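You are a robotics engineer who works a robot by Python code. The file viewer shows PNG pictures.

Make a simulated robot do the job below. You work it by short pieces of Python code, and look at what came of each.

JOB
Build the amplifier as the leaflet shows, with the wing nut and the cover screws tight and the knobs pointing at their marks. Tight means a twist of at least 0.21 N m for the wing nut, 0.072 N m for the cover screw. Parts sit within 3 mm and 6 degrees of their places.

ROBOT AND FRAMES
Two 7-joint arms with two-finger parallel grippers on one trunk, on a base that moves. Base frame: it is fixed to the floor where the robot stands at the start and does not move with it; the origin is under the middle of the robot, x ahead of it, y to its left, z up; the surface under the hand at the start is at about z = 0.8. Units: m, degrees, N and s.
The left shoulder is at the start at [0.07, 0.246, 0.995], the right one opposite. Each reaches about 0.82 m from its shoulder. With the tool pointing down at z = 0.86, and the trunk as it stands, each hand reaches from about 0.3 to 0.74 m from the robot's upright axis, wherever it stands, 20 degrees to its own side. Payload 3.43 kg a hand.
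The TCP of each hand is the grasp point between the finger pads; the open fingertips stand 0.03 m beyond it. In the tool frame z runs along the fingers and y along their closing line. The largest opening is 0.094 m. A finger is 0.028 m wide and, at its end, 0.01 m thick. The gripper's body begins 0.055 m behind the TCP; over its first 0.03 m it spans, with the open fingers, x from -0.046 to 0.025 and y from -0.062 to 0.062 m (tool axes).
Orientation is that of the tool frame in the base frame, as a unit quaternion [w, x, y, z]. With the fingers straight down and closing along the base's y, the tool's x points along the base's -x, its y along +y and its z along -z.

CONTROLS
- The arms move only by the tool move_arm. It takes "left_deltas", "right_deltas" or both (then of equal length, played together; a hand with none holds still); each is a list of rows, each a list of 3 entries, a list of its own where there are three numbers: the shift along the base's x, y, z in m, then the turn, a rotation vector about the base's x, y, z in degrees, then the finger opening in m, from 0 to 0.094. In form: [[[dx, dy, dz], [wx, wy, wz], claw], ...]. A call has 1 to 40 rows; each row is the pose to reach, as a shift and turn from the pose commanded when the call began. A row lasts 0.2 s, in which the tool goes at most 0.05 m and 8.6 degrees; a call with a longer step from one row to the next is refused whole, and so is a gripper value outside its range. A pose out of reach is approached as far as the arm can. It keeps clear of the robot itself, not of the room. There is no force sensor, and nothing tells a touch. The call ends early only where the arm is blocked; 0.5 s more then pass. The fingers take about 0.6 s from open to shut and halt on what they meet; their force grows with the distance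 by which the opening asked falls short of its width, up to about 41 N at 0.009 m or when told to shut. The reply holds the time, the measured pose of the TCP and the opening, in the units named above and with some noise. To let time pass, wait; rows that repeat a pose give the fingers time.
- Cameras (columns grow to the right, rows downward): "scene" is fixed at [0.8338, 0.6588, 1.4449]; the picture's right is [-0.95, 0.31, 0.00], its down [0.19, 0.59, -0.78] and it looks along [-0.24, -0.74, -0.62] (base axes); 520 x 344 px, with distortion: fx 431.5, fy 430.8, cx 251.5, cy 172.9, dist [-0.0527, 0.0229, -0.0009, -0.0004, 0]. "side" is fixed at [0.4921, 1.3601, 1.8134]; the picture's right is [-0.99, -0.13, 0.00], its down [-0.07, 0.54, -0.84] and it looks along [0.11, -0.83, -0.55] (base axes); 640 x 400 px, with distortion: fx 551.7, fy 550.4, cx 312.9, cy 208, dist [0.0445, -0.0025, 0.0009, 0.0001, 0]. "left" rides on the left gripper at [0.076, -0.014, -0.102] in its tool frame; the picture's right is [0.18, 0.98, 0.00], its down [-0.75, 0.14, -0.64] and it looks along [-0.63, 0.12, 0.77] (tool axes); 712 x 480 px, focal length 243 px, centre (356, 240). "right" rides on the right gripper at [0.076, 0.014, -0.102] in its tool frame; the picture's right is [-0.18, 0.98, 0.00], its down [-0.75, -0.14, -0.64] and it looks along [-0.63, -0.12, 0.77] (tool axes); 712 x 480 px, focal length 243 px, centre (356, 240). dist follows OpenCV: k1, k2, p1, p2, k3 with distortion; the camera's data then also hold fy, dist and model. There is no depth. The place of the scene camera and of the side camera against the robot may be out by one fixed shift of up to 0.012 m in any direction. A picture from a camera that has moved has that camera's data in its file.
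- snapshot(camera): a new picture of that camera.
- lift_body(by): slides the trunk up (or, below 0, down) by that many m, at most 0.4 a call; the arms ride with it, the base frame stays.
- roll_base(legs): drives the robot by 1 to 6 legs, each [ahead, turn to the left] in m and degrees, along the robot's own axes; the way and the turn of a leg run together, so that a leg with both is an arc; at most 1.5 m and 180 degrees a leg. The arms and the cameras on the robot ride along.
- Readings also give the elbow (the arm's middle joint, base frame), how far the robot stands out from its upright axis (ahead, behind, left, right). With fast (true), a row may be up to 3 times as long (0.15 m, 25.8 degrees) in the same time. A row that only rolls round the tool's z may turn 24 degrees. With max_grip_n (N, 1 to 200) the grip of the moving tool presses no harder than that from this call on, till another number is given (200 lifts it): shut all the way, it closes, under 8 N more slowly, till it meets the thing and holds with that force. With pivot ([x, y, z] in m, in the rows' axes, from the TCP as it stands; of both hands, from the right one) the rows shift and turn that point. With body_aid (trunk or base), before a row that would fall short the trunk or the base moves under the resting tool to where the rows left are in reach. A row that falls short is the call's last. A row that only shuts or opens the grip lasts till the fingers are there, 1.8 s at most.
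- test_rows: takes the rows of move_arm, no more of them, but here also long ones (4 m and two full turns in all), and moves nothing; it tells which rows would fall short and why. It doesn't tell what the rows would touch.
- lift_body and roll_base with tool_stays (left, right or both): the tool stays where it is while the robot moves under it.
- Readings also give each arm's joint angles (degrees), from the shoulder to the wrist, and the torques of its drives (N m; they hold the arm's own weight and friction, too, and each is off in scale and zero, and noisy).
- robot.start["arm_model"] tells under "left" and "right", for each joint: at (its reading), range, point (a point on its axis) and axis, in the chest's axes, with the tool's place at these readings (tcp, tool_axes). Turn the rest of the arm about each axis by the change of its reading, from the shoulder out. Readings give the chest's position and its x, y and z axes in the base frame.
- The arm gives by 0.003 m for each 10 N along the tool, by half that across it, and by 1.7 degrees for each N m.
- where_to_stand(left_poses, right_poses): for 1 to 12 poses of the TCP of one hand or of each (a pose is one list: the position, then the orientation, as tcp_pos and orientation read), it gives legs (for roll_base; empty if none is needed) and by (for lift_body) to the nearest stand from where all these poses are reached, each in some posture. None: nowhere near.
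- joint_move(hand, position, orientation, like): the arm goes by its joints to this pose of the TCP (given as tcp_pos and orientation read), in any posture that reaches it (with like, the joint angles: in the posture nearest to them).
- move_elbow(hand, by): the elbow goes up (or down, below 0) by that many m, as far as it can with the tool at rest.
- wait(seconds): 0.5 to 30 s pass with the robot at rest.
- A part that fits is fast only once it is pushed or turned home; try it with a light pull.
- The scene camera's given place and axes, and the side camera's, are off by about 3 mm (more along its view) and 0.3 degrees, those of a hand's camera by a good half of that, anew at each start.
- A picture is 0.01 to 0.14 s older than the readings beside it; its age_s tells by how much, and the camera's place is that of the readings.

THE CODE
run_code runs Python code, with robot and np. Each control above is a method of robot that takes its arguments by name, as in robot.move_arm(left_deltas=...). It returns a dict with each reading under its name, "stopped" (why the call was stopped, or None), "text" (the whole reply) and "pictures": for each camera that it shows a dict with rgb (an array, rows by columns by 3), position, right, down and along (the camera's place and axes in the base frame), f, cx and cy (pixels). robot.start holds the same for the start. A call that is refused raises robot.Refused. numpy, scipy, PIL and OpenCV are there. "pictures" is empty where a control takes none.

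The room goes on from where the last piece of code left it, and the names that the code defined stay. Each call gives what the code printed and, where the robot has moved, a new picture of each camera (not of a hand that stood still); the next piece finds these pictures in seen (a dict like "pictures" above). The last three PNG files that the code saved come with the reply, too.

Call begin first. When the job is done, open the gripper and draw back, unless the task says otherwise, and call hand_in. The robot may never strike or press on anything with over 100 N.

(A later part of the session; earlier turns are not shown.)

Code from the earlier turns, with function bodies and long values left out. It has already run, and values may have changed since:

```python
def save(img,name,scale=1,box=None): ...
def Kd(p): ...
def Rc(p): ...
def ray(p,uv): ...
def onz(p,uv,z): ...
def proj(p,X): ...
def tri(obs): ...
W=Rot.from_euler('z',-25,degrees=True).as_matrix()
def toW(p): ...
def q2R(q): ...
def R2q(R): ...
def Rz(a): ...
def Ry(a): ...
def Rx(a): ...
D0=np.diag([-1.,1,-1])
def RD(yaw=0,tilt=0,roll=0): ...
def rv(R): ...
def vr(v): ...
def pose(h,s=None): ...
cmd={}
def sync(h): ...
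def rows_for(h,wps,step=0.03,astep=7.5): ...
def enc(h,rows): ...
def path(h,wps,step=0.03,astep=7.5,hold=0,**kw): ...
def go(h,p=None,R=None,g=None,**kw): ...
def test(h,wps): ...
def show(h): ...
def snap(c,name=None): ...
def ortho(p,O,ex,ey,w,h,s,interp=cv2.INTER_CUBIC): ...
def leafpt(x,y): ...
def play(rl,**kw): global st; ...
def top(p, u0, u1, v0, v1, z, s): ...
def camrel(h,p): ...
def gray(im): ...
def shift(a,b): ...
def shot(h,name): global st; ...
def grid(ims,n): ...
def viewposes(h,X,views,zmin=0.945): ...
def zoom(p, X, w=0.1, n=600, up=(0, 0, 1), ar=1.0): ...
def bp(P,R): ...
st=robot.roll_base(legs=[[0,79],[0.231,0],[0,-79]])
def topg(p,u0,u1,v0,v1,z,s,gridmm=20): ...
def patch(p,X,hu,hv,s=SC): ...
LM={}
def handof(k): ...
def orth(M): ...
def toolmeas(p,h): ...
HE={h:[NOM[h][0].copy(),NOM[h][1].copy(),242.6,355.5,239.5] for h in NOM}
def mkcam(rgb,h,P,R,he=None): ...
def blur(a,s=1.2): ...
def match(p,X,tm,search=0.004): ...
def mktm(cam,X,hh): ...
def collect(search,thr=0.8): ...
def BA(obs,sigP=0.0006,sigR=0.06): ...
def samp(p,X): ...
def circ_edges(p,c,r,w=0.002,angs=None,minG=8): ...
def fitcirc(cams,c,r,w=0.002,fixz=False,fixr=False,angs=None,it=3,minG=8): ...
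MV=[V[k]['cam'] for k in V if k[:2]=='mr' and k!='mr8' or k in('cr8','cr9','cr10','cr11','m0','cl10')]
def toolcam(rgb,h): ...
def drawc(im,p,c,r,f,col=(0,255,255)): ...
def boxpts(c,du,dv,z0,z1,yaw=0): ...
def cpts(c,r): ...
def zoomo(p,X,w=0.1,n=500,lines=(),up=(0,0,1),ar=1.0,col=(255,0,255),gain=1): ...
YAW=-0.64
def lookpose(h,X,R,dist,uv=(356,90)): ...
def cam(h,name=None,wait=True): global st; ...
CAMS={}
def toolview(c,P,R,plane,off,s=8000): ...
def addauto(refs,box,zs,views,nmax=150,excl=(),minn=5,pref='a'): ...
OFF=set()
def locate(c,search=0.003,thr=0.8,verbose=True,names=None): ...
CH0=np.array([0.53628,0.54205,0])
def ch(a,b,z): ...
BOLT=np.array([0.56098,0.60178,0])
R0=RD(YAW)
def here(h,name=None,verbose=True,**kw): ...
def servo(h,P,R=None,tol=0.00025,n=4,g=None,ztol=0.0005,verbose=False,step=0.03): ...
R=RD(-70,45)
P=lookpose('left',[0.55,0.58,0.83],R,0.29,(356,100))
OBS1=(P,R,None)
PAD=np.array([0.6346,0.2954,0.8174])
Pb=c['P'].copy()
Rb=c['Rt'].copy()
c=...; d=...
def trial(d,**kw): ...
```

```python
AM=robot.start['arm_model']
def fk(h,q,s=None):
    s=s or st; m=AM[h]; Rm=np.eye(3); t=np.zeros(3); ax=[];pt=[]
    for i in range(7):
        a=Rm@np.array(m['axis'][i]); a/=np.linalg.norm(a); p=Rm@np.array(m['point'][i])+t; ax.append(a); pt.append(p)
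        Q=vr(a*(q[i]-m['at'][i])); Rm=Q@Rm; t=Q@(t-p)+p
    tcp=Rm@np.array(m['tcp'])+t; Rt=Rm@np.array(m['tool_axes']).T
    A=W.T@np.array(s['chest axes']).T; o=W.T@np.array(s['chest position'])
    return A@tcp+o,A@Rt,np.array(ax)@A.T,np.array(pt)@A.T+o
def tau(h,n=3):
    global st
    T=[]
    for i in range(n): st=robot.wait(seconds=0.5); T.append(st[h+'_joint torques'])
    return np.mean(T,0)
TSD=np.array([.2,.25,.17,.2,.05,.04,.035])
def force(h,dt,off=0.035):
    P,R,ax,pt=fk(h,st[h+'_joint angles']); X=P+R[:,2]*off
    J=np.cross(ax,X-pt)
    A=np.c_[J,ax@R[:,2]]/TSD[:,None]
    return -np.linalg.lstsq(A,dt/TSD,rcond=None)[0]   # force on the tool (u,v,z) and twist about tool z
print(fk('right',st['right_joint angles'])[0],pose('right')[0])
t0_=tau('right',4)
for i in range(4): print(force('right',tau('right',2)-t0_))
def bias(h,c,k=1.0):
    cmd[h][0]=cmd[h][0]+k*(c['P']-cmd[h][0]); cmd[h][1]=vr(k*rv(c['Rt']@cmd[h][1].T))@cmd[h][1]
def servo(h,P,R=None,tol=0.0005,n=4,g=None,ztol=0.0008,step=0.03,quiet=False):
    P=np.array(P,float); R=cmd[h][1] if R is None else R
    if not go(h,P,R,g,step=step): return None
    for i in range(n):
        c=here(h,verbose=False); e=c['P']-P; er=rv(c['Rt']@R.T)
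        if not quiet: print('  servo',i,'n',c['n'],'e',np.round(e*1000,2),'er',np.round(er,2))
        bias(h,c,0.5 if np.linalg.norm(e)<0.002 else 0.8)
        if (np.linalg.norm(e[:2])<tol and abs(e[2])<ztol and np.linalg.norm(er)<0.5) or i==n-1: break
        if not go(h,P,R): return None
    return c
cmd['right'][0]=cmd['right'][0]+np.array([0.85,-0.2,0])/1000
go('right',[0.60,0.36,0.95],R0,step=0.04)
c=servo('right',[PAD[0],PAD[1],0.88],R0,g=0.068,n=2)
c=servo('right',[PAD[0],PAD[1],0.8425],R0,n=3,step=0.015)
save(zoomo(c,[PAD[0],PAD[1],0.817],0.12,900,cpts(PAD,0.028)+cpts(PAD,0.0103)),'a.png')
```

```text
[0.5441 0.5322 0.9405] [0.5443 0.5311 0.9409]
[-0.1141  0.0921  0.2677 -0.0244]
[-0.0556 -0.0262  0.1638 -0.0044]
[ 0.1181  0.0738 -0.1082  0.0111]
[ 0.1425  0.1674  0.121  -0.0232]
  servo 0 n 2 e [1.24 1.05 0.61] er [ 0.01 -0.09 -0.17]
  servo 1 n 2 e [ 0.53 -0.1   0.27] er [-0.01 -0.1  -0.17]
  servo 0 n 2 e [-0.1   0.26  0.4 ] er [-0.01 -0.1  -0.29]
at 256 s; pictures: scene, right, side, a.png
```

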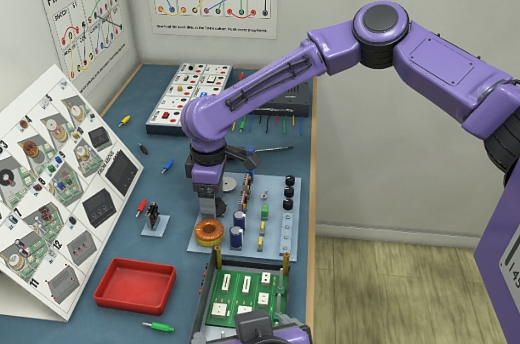

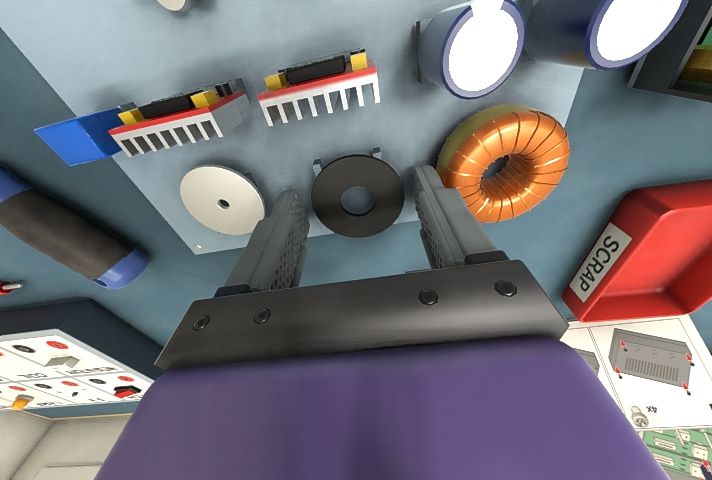

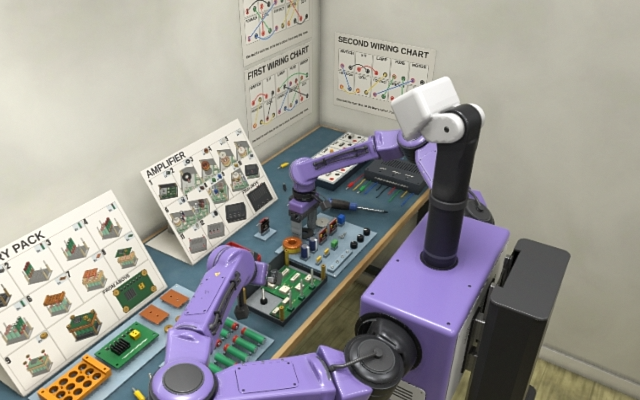

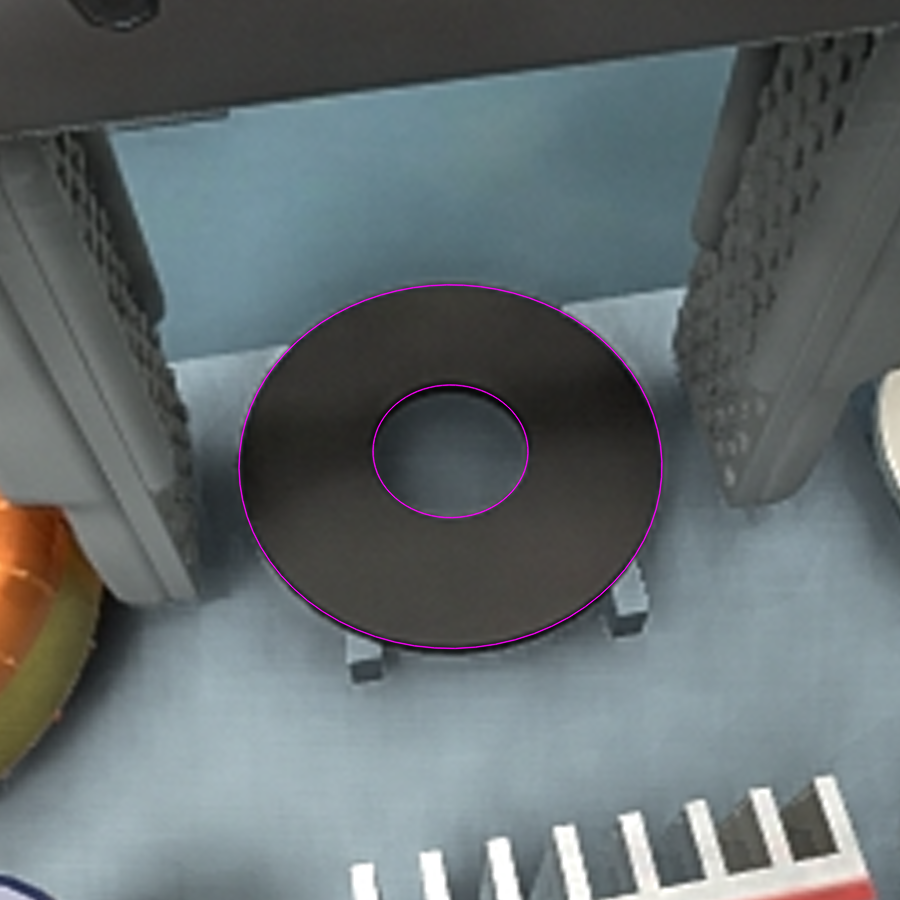

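```python
def grip(h,n,g=0.0):
    ok=go(h,None,None,g,max_grip_n=n,hold=2); print('gap',st[h+'_finger_gap']); return ok
grip('right',12)
c=cam('right'); print(c['gap'],c['P'])
OFF|={'pad'}
go('right',[PAD[0],PAD[1],0.875],step=0.012)
c=cam('right','padheld'); print(c['gap'])
def heldcam(c):
    # camera in a frame with the origin at the TCP, axes as bench axes for a hand at yaw 0
    return mkcam(c['rgb'],c['hand'],np.zeros(3),D0)
hc=heldcam(c)
print(fitcirc([hc],[0,0,-0.0255],0.028,fixr=True),fitcirc([hc],[0,0,-0.0255],0.028,fixz=True),fitcirc([hc],[0,0,-0.0255],0.0103,fixz=True))
save(zoomo(hc,[0,0,-0.0255],0.12,900,cpts([0,0,-0.0255],0.028)+cpts([0,0,-0.0255],0.0103)),'a.png')
```

```text
gap 0.0554
0.0554 [0.6352 0.2953 0.8415]
0.0554
(array([ -1.2 ,  -0.24, -23.62,  28.  ]), 49, 60) (array([ -0.09,  -0.44, -25.5 ,  28.42]), 48, 60) (array([ -0.46,  -0.32, -25.5 ,   9.9 ]), 43, 60)
at 259 s; pictures: scene, right, side, a.png
```

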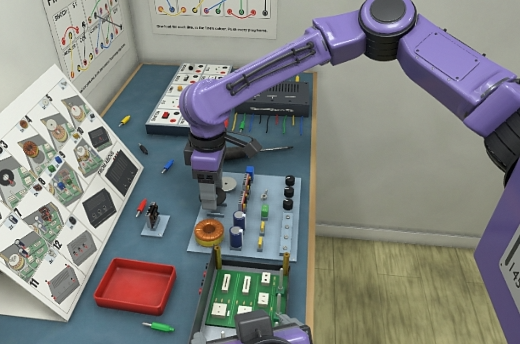

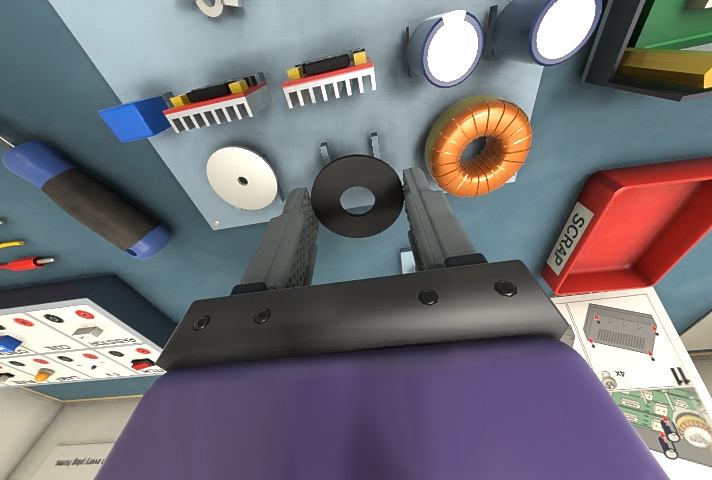

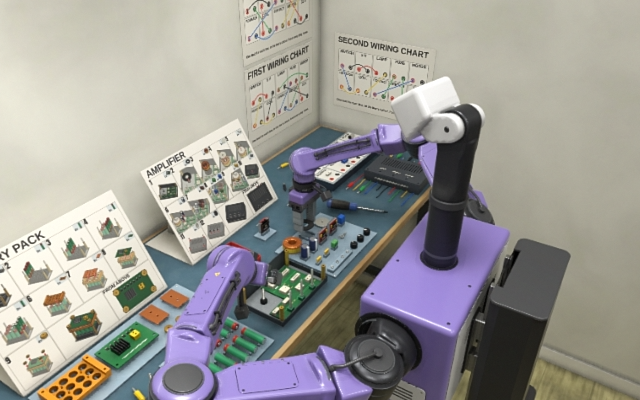

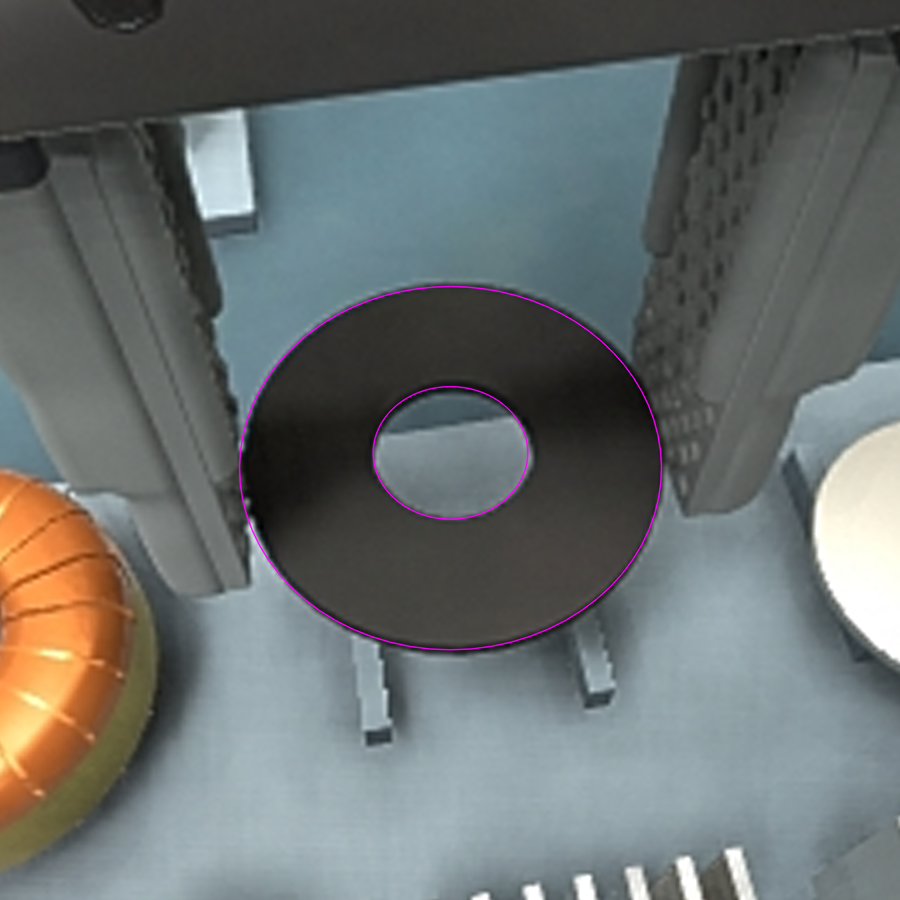

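```python
R=RD(-70,50); P=lookpose('left',[0.56,0.60,0.83],R,0.30,(356,100)); print(P,P+R@HE['left'][0]); OBS1=(P,R,None)
path('left',[OBS1])
path('right',[([PAD[0],PAD[1],0.94],None,None),([BOLT[0],BOLT[1],0.94],None,None)],step=0.035)
T=BOLT+[0,0.0003,0]
c=servo('right',T+[0,0,0.905],R0,n=3)
c=servo('right',T+[0,0,0.856],R0,n=4,step=0.015)
cl=here('left')
save(np.hstack([zoomo(c,BOLT+[0,0,0.83],0.12,750,cpts(BOLT+[0,0,0.829],0.0103)),zoomo(cl,BOLT+[0,0,0.83],0.16,750,cpts(BOLT+[0,0,0.8305],0.028))]),'a.png')
```

```text
[0.5176 0.7264 0.9737] [0.4619 0.8399 0.9811]
  servo 0 n 73 e [ 0.14 -0.62  0.59] er [-0.03 -0.04  0.18]
  servo 1 n 72 e [ 0.17  0.37 -0.6 ] er [-0.   -0.04  0.17]
  servo 0 n 52 e [-2.16 -0.84 -0.04] er [-0.02 -0.02  0.19]
  servo 1 n 52 e [-0.77  0.4  -0.22] er [-0.04 -0.01  0.16]
  servo 2 n 52 e [ 0.45  0.46 -0.52] er [-0.04  0.02 -0.34]
  servo 3 n 51 e [-0.46  0.42  0.37] er [-0.03 -0.02 -0.31]
locate n 24 / 34 med 0.44 corr [ 0.25 -0.11  0.33 -0.56 -0.07  0.48] sd [0.18 0.3  0.25]
at 271 s; pictures: scene, right, left, side, a.png
```

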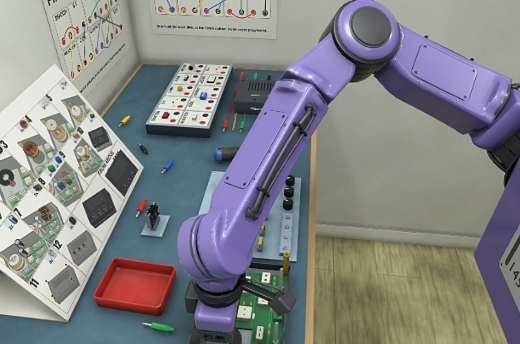

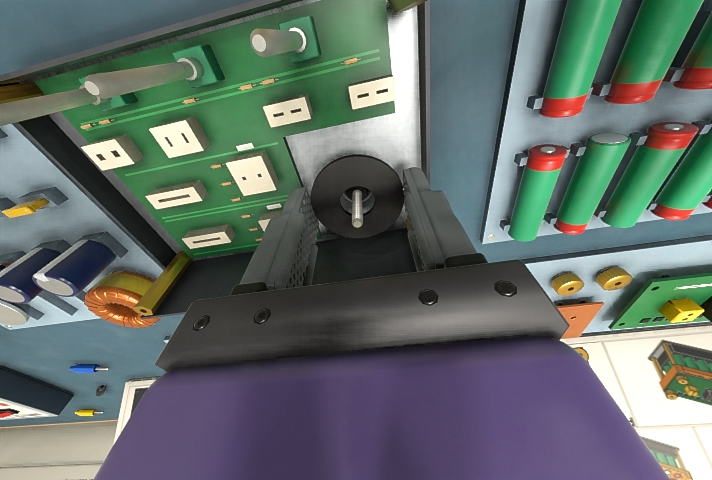

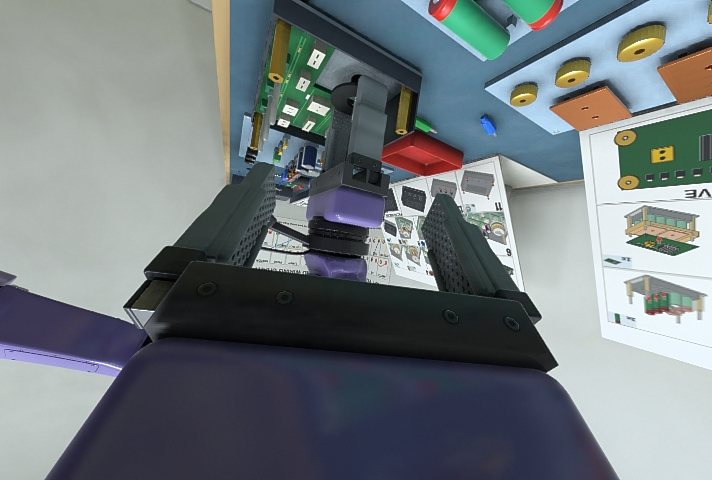

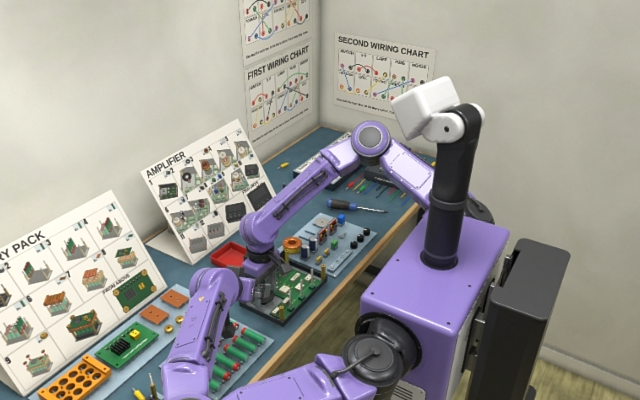

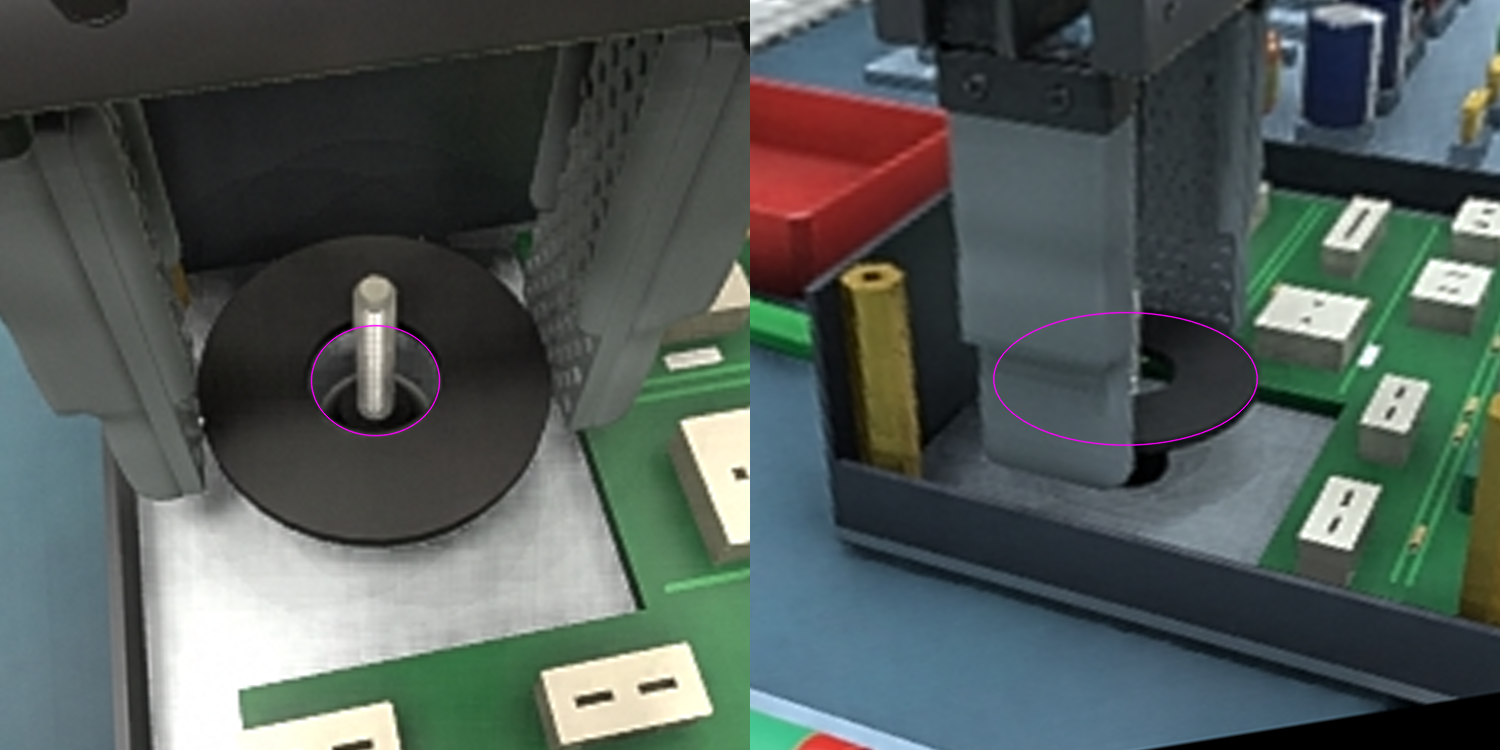

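```python
t0_=tau('right',2)
c=servo('right',T+[0,0,0.8448],R0,n=2,step=0.005,tol=0.0007)
print(force('right',tau('right',2)-t0_))
go('right',None,None,0.061,hold=2)
c=here('right','padrel')
go('right',T+[0,0,0.92],step=0.02)
c=here('right'); cl=here('left')
save(np.hstack([zoomo(c,BOLT+[0,0,0.815],0.12,750,cpts(BOLT+[0,0,0.8103],0.028),gain=1.5),zoomo(cl,BOLT+[0,0,0.82],0.16,750,cpts(BOLT+[0,0,0.8103],0.028),gain=1.5)]),'a.png')
print(fitcirc([c,cl,CAMS['padrel']],BOLT+[0,0,0.809],0.028))
```

```text
servo 0 n 47 e [ 1.22  0.03 -0.34] er [-0.05  0.02  0.18]
  servo 1 n 47 e [ 1.29 -0.02 -0.21] er [-0.05  0.02  0.17]
[-0.0224  0.1045 -0.2865 -0.0233]
locate n 48 / 71 med 0.42 corr [-1.06  0.17 -0.19 -0.54  0.49  0.32] sd [0.03 0.04 0.04]
locate n 75 / 87 med 0.22 corr [ 0.67 -0.31  0.2  -0.28  0.33  0.57] sd [0.07 0.07 0.06]
locate n 35 / 46 med 0.45 corr [ 0.19 -0.04  0.3  -0.64 -0.05  0.54] sd [0.18 0.28 0.24]
(array([560.1 , 601.84, 810.27,  27.96]), 146, 179)
at 279 s; pictures: scene, right, side, a.png
```

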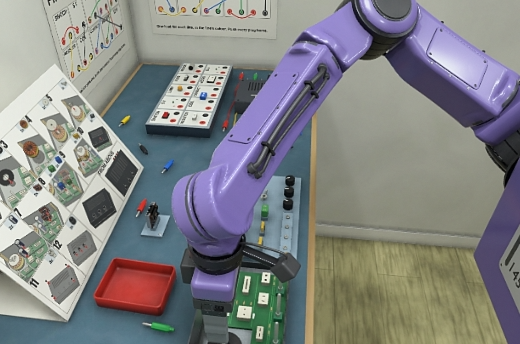

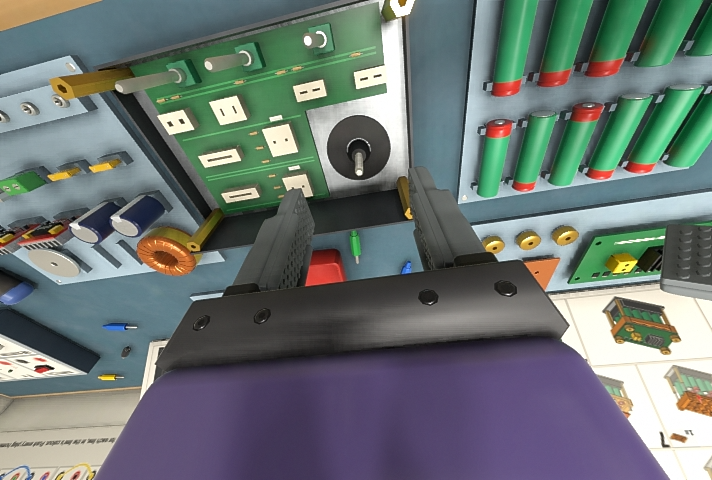

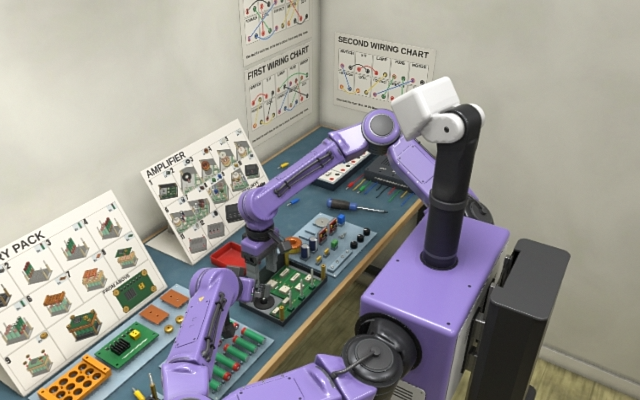

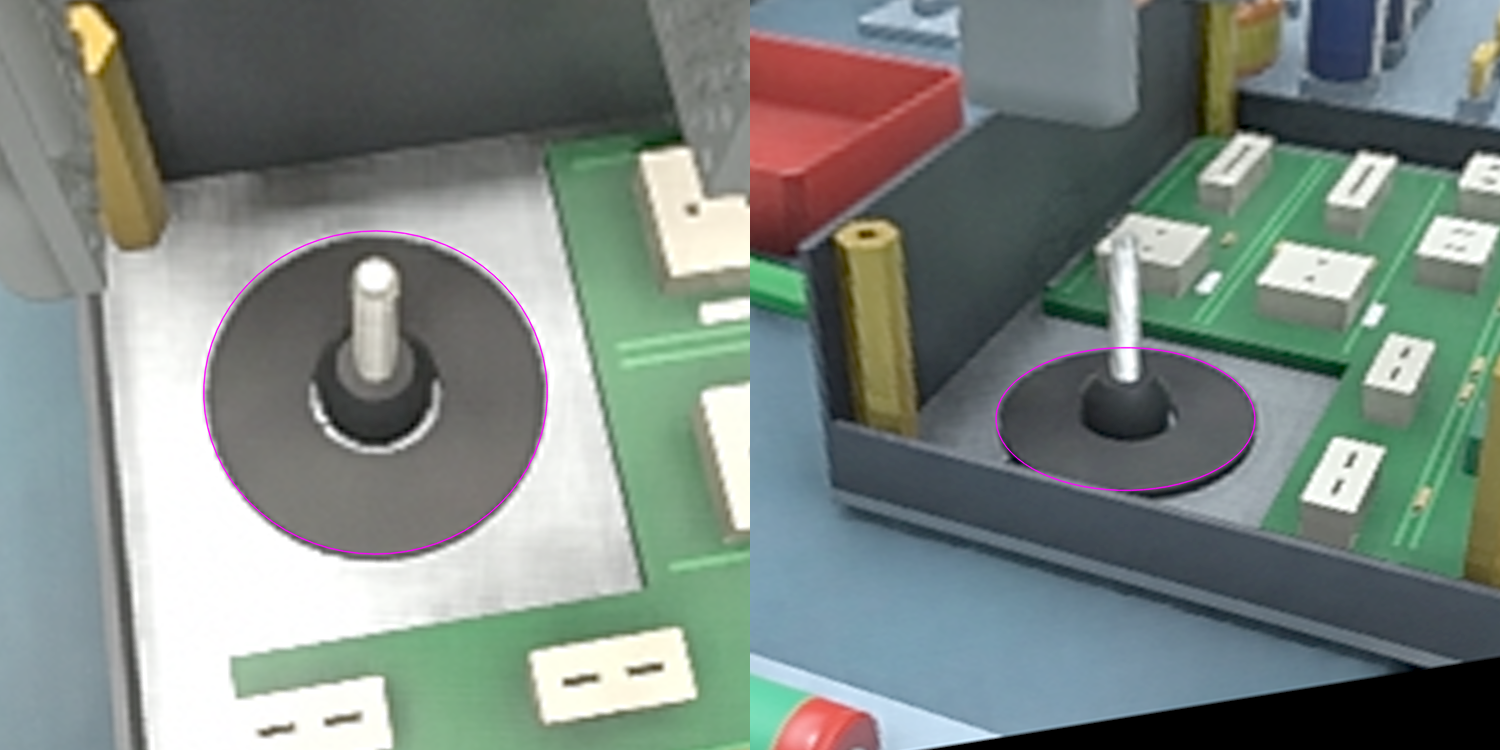

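```python
OFF|={n for n,l in LM.items() if np.linalg.norm(l['X'][:2]-BOLT[:2])<0.036}
TOR=np.array([0.62745,0.372,0])
path('right',[(T+[0,0,0.945],None,0.074),(TOR+[0,0,0.945],None,None)],step=0.04)
c=servo('right',TOR+[0,0,0.89],R0,n=1); c1=c
c=servo('right',TOR+[0,0,0.849],R0,n=3,step=0.015,tol=0.0007)
L=cpts(TOR+[0,0,0.8129],0.0292)+cpts(TOR+[0,0,0.829],0.0292)
save(np.hstack([zoomo(c1,TOR+[0,0,0.82],0.1,750,L),zoomo(c,TOR+[0,0,0.82],0.1,750,L)]),'a.png')
```

```text
servo 0 n 8 e [-2.04 -1.63  0.19] er [-0.05 -0.01  0.14]
  servo 0 n 4 e [1.37 1.37 0.06] er [-0.01  0.2  -0.25]
  servo 1 n 6 e [ 0.63 -0.16 -1.44] er [-0.03  0.16 -0.31]
  servo 2 n 5 e [0.77 0.54 0.41] er [-0.02  0.13  0.23]
at 287 s; pictures: scene, right, side, a.png
```

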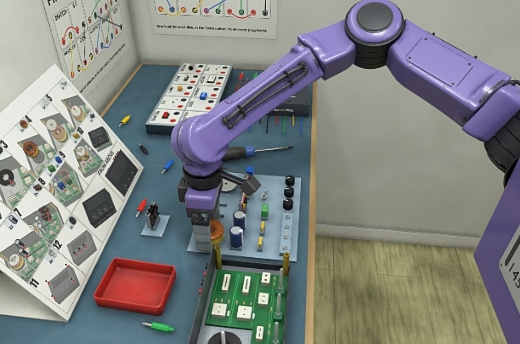

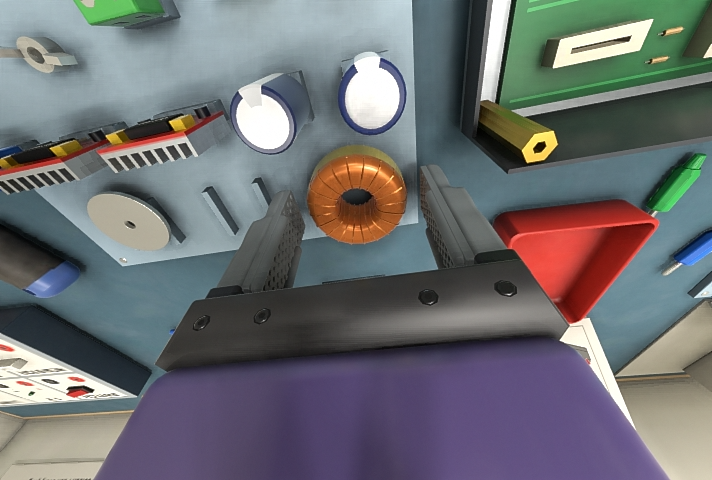

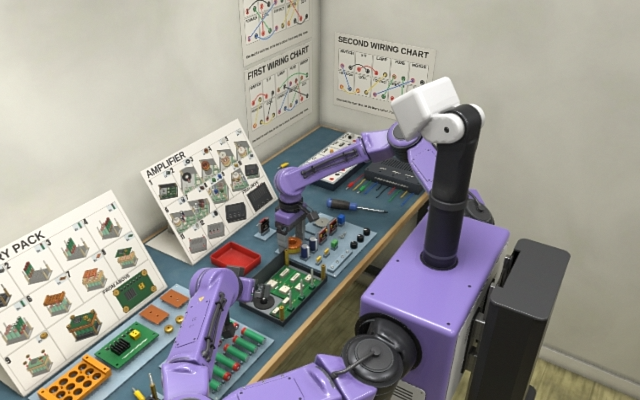

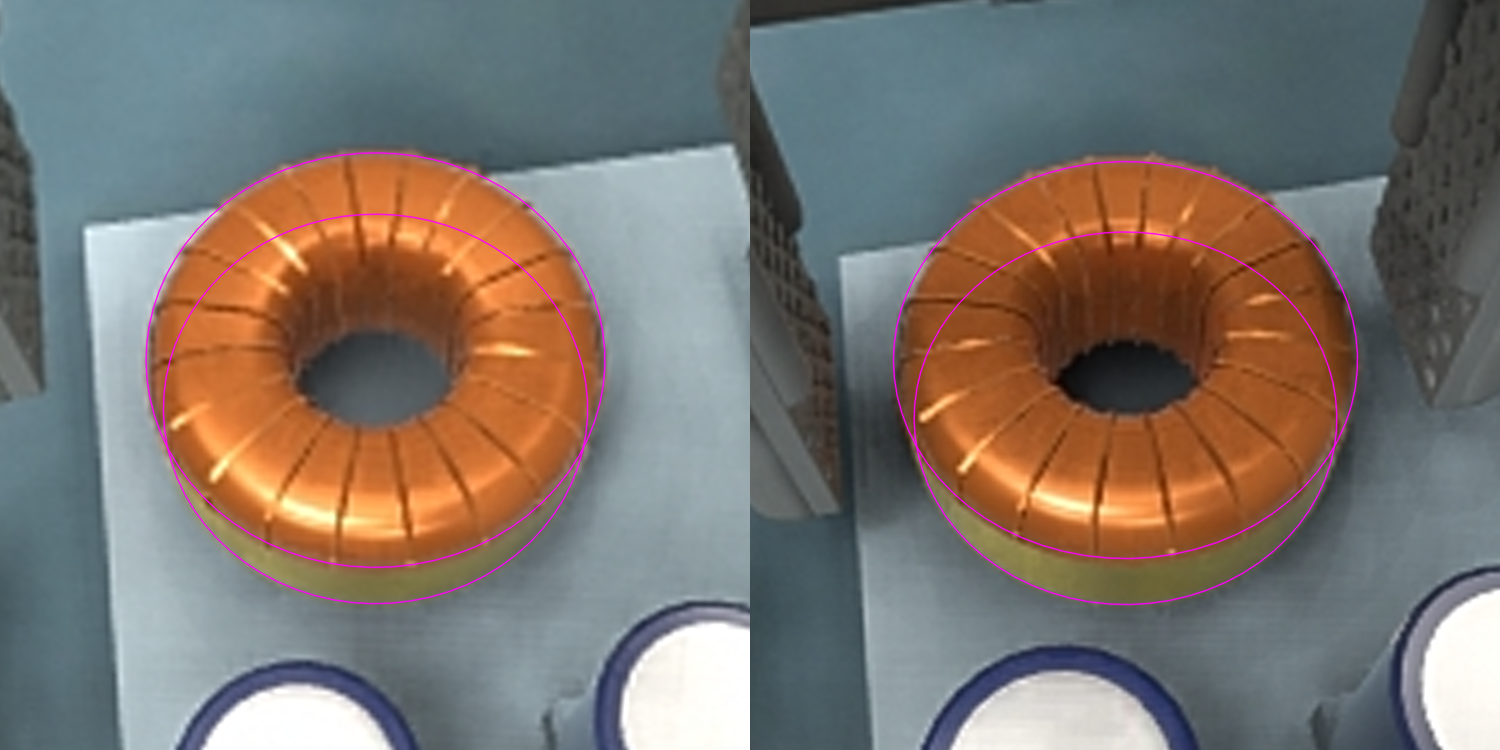

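```python
grip('right',25)
c=here('right'); Pg=c['P'].copy(); print(Pg-TOR)
t0_=tau('right',2)
go('right',TOR+[0,0,0.87],step=0.01)
print(force('right',tau('right',2)-t0_))
c=cam('right'); hc=heldcam(c); print(c['gap'])
dz=-Pg[2]
print(fitcirc([hc],[0,0,0.8129+dz],0.0292,fixz=True,fixr=True,angs=np.arange(130,231,3),w=0.003))
L=cpts([0,0,0.8129+dz],0.0292)+cpts([0,0,0.829+dz],0.0292)
save(zoomo(hc,[0,0,-0.028],0.1,750,L),'a.png')
```

```text
gap 0.0583
locate n 5 / 11 med 0.76 corr [-0.53  0.24 -0.12  0.16  0.01 -0.54] sd [0.06 0.09 0.1 ]
[0.001  0.0004 0.8492]
[-0.1558 -0.27   -2.7948  0.0429]
0.0583
(array([ -0.95,  -0.41, -36.33,  29.2 ]), 36, 34)
at 293 s; pictures: scene, right, side, a.png
```

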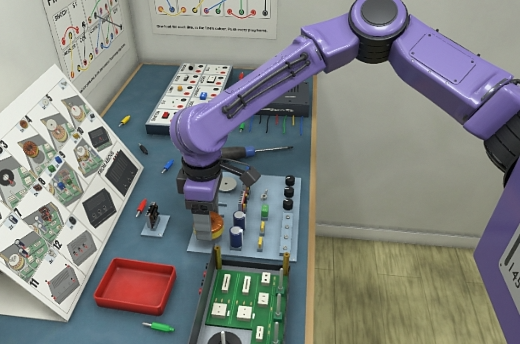

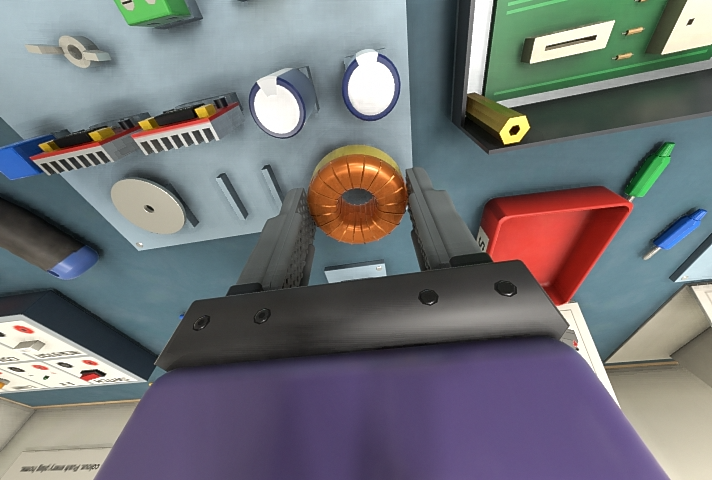

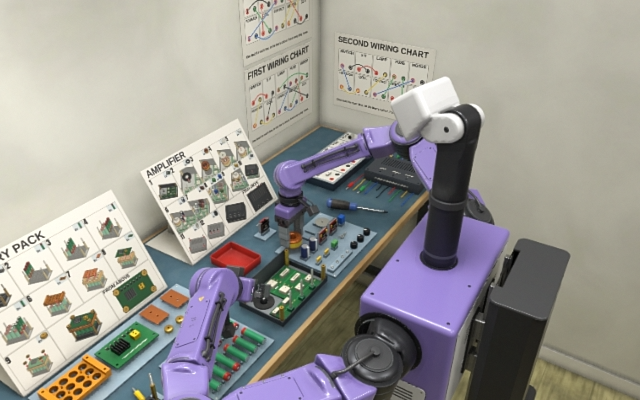

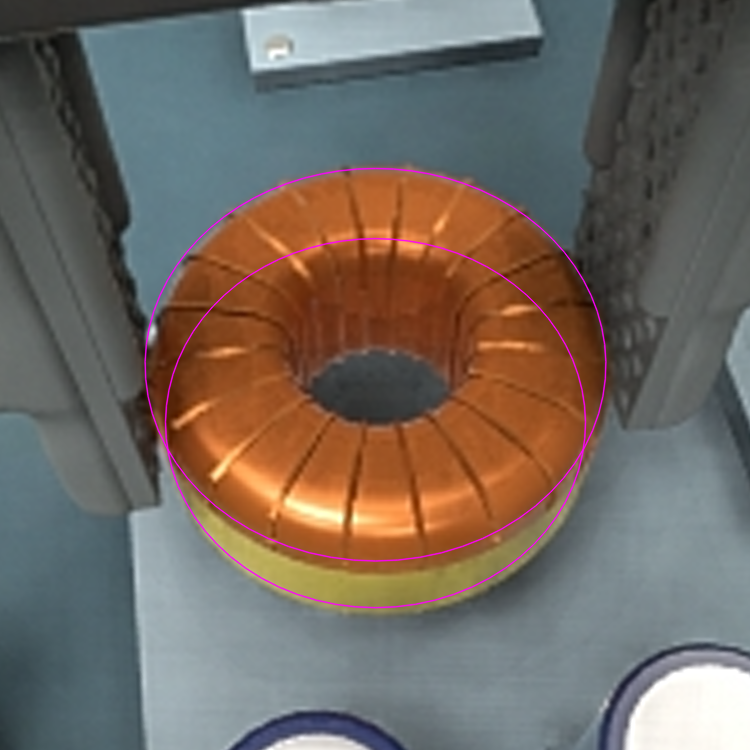

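```python
def descend(h,T,z0,z1,dz=0.0015,fmax=4,n=1,t0=None,R=None,loc=True):
    # guarded descent; T=(u,v); returns last located camera and force
    t0=tau(h,3) if t0 is None else t0
    for z in list(np.arange(z0-dz,z1+1e-6,-dz))+[z1]:
        if not go(h,[T[0],T[1],z],R): return None,None
        T1=np.array(st[h+'_joint torques']); c=here(h,verbose=False) if loc else cam(h)
        F=force(h,(np.array(st[h+'_joint torques'])*1.0)-t0)
        print('  z %.1f'%(z*1000),'at',np.round((c['P']-[T[0],T[1],0])*1000,2),'F',np.round(F,2),'gap',c['gap'])
        if F[2]>fmax or np.linalg.norm(F[:2])>2.5*fmax: break
    return c,F
T=BOLT+[0.00095,0.0004,0]
path('right',[(TOR+[0,0,0.945],None,None),(T+[0,0,0.945],None,None)],step=0.03)
c=servo('right',T+[0,0,0.91],R0,n=2,step=0.015)
c=servo('right',T+[0,0,0.872],R0,n=3,step=0.012)
c,F=descend('right',T,0.872,0.851,dz=0.003,fmax=3)
cl=here('left')
L=cpts(BOLT+[0,0,0.8168],0.0292)+cpts(BOLT+[0,0,0.8329],0.0292)
save(np.hstack([zoomo(c,BOLT+[0,0,0.825],0.12,750,L),zoomo(cl,BOLT+[0,0,0.83],0.16,750,L)]),'a.png')
```

```text
servo 0 n 73 e [-1.24 -1.08 -0.74] er [0.03 0.13 0.22]
  servo 1 n 72 e [ 0.08 -0.95  0.02] er [0.05 0.09 0.22]
  servo 0 n 57 e [0.66 0.17 0.66] er [ 0.11 -0.27 -0.2 ]
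  servo 1 n 56 e [0.55 0.26 0.74] er [ 0.09 -0.31 -0.18]
  servo 2 n 58 e [0.38 0.41 0.33] er [ 0.04  0.19 -0.2 ]
  z 869.0 at [ -0.51   0.1  868.62] F [ 0.25 -0.   -0.88 -0.  ] gap 0.0583
  z 866.0 at [ -0.16   0.19 865.3 ] F [ 0.32  0.06 -0.52 -0.01] gap 0.0583
  z 863.0 at [  0.16   0.21 861.99] F [ 0.27 -0.29 -0.07  0.04] gap 0.0583
  z 860.0 at [  0.4    1.25 858.69] F [ 0.17 -0.25  0.19 -0.  ] gap 0.0583
  z 857.0 at [  0.74   0.34 855.26] F [ 0.04 -0.02  0.12  0.01] gap 0.0583
  z 854.0 at [  0.08   0.34 853.11] F [0.44 0.   0.83 0.01] gap 0.0583
  z 851.0 at [  0.05   0.4  853.07] F [-0.73 -1.23  7.18  0.01] gap 0.0583
locate n 25 / 33 med 0.34 corr [ 0.29  0.36 -0.34 -0.45 -0.06  0.46] sd [0.19 0.3  0.25]
at 312 s; pictures: scene, right, side, a.png
```

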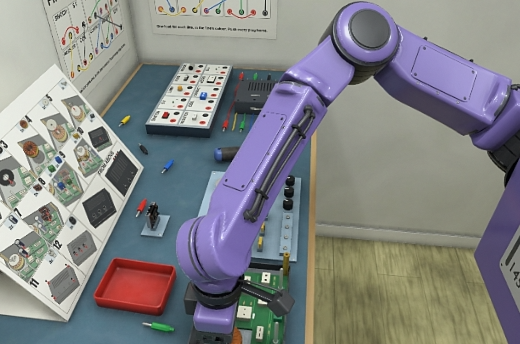

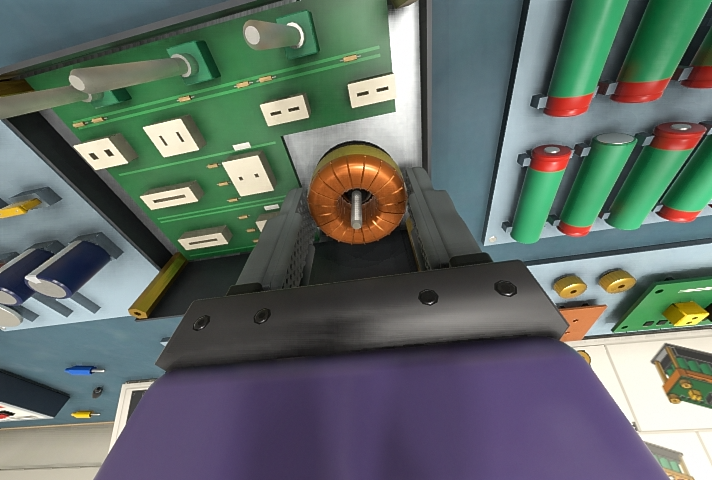

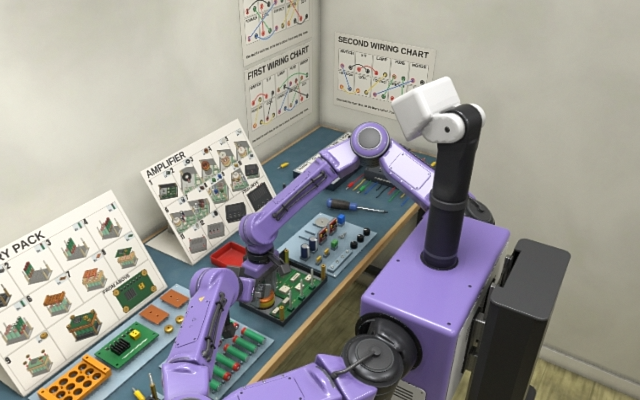

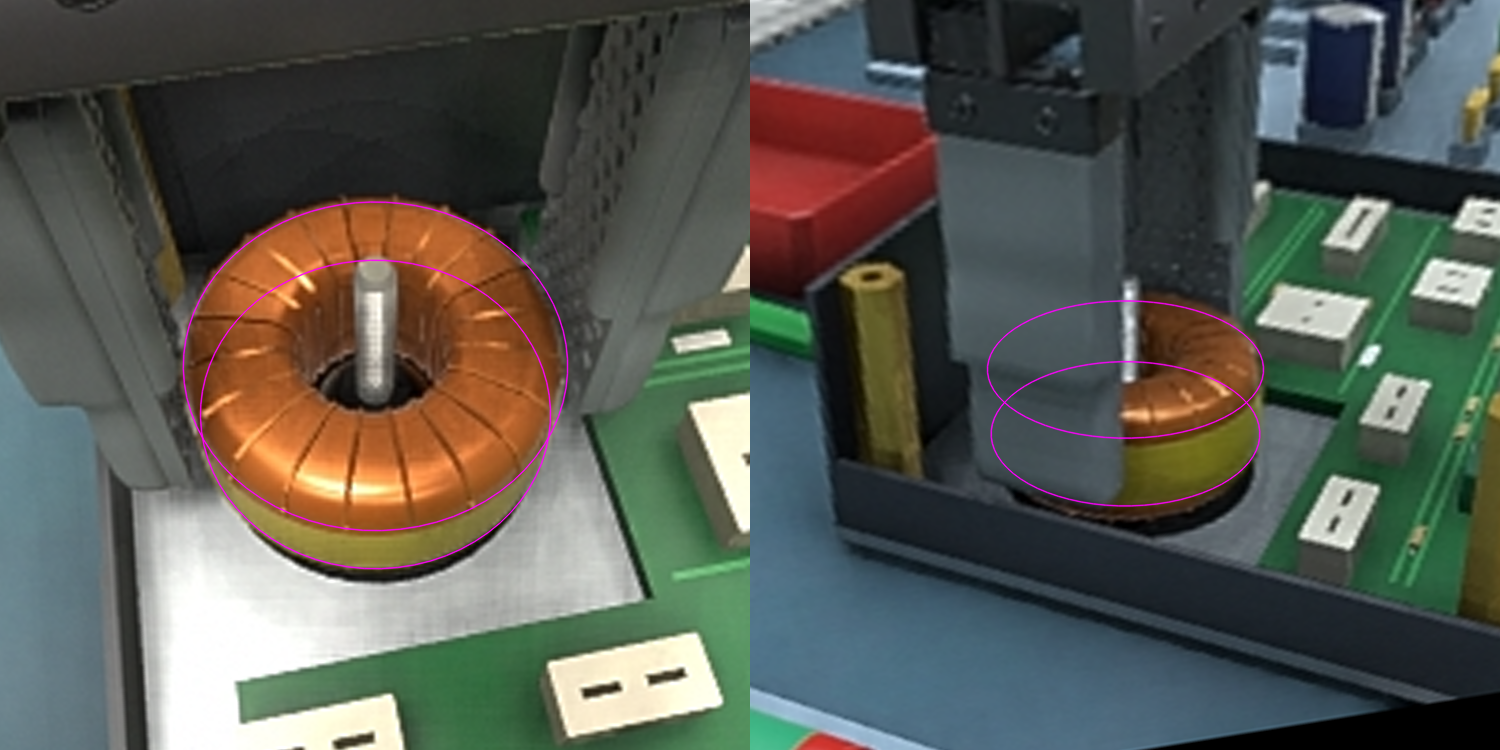

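```python
go('right',T+[0,0,0.853])
go('right',None,None,0.064,hold=2)
go('right',T+[0,0,0.93],step=0.02)
c0=here('right','torset')
print(fitcirc([c0],BOLT+[0,0,0.8168],0.0292,fixz=True,fixr=True,angs=np.arange(130,231,3)), fitcirc([c0],BOLT+[0,0,0.8329],0.0288,fixz=True))
DISC=np.array([0.61966,0.21523,0])
path('right',[(T+[0,0,0.945],None,0.060),(DISC+[0,0,0.945],None,None)],step=0.04)
c1=servo('right',DISC+[0,0,0.89],R0,n=1)
c=servo('right',DISC+[0,0,0.8425],R0,n=3,step=0.015,tol=0.0007)
L=cpts(DISC+[0,0,0.8174],0.024)+cpts(DISC+[0,0,0.8174],0.0033)
save(np.hstack([zoomo(c0,BOLT+[0,0,0.825],0.12,750),zoomo(c,DISC+[0,0,0.817],0.1,750,L)]),'a.png')
print(fitcirc([c1,c]+MV,DISC+[0,0,0.8174],0.0033,w=0.001))
```

```text
locate n 78 / 88 med 0.22 corr [-0.28  0.15  0.08  0.39  0.22 -0.24] sd [0.07 0.07 0.06]
(array([559.94, 602.47, 816.8 ,  29.2 ]), 25, 34) (array([560.85, 602.24, 832.9 ,  29.25]), 46, 60)
  servo 0 n 2 e [-1.75  0.41  0.27] er [ 0.02 -0.14  0.29]
  servo 0 n 0 e [-1.48  0.72  0.61] er [-0.03  0.05 -0.25]
  servo 1 n 0 e [-1.6  -0.6   1.37] er [-0.07  0.   -0.27]
  servo 2 n 0 e [ 1.69  1.32 -0.89] er [-0.01 -0.    0.3 ]
(array([619.62, 215.19, 817.31,   3.16]), 763, 933)
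at 324 s; pictures: scene, right, side, a.png
```

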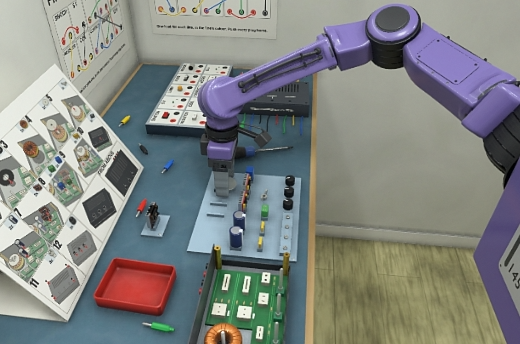

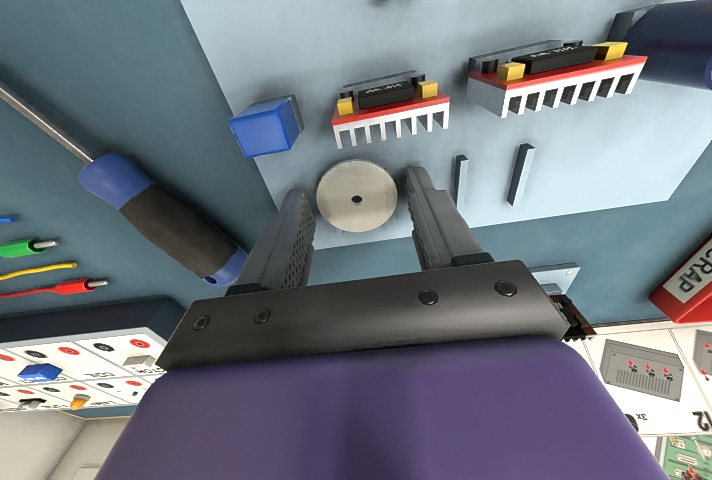

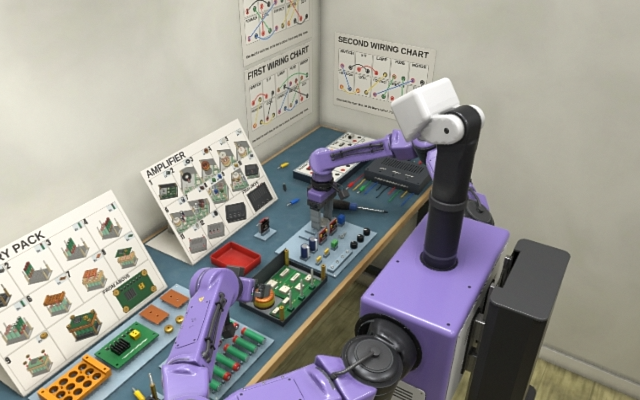

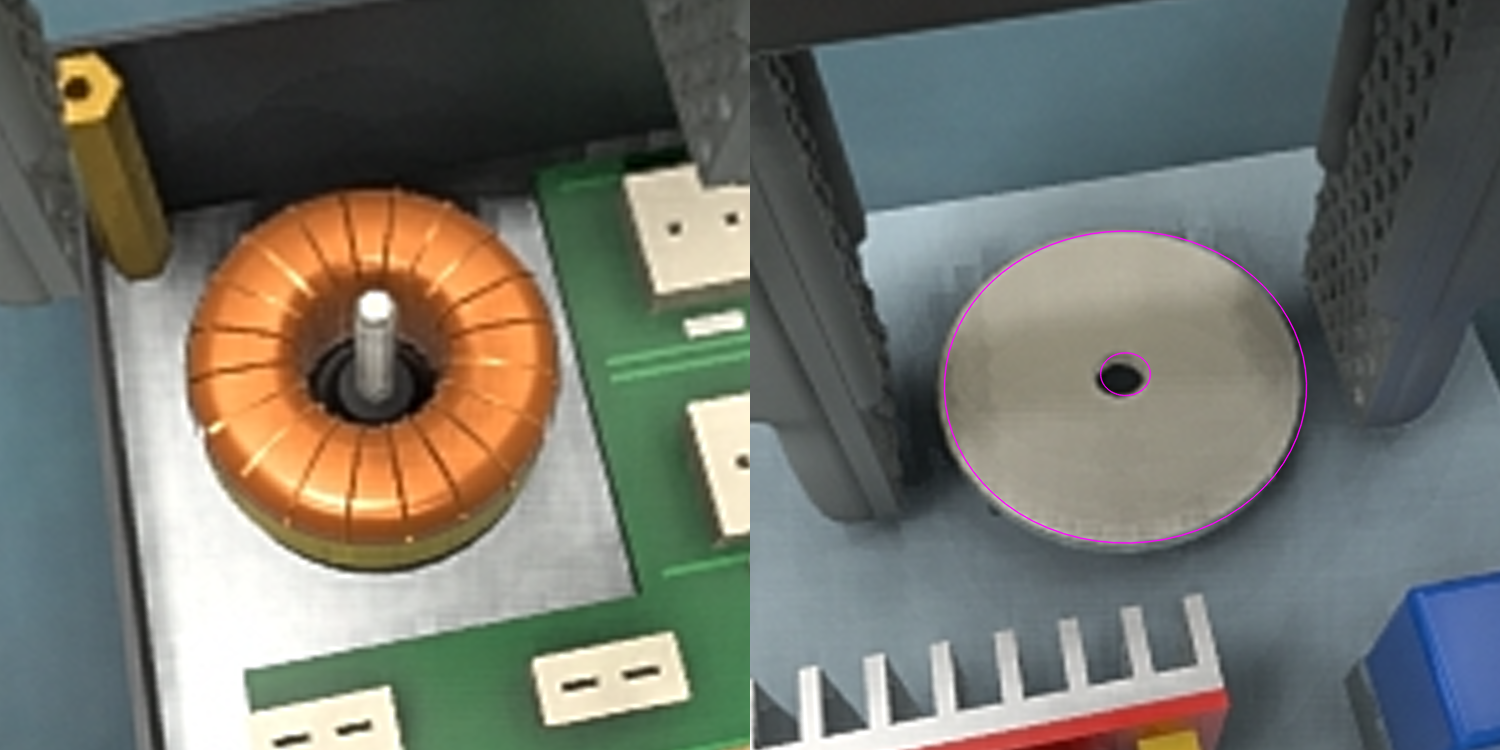

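```python
grip('right',12)
c=cam('right'); print(c['P'])
go('right',DISC+[0,0,0.87],step=0.012)
path('right',[(DISC+[0,0,0.935],None,None),(BOLT+[0,0,0.935],None,None)],step=0.035)
c=servo('right',BOLT+[0,0,0.892],R0,n=2,step=0.015); hc=heldcam(c); print(c['gap'])
print(fitcirc([hc],[0,0,-0.025],0.024,fixr=True,angs=np.arange(-80,81,3)),fitcirc([hc],[0,0,-0.025],0.0032,fixz=True,w=0.0015))
cl=here('left')
X=c['P']+[0,0,-0.025]
print(fitcirc([c,cl],X,0.0032,w=0.0015),fitcirc([c,cl],X,0.024,w=0.0015))
L=cpts(X,0.024)+cpts(X,0.0033)
save(np.hstack([zoomo(c,X,0.09,750,L),zoomo(cl,X,0.12,750,L)]),'a.png')
```

```text
gap 0.0475
[0.6215 0.2163 0.8414]
  servo 0 n 67 e [ 1.46 -0.91 -2.45] er [-0.02  0.08  0.27]
  servo 1 n 67 e [ 0.35  0.06 -0.3 ] er [-0.01  0.14 -0.22]
0.0475
(array([ -1.3 ,  -0.41, -24.25,  24.  ]), 56, 54) (array([ -1.18,  -0.41, -25.  ,   3.48]), 62, 60)
locate n 24 / 32 med 0.52 corr [-0.29  0.12  0.41 -0.39  0.05  0.39] sd [0.18 0.29 0.24]
(array([559.97, 601.47, 866.94,   3.46]), 76, 81) (array([559.84, 601.47, 867.3 ,  24.14]), 80, 89)
at 333 s; pictures: scene, right, side, a.png
```

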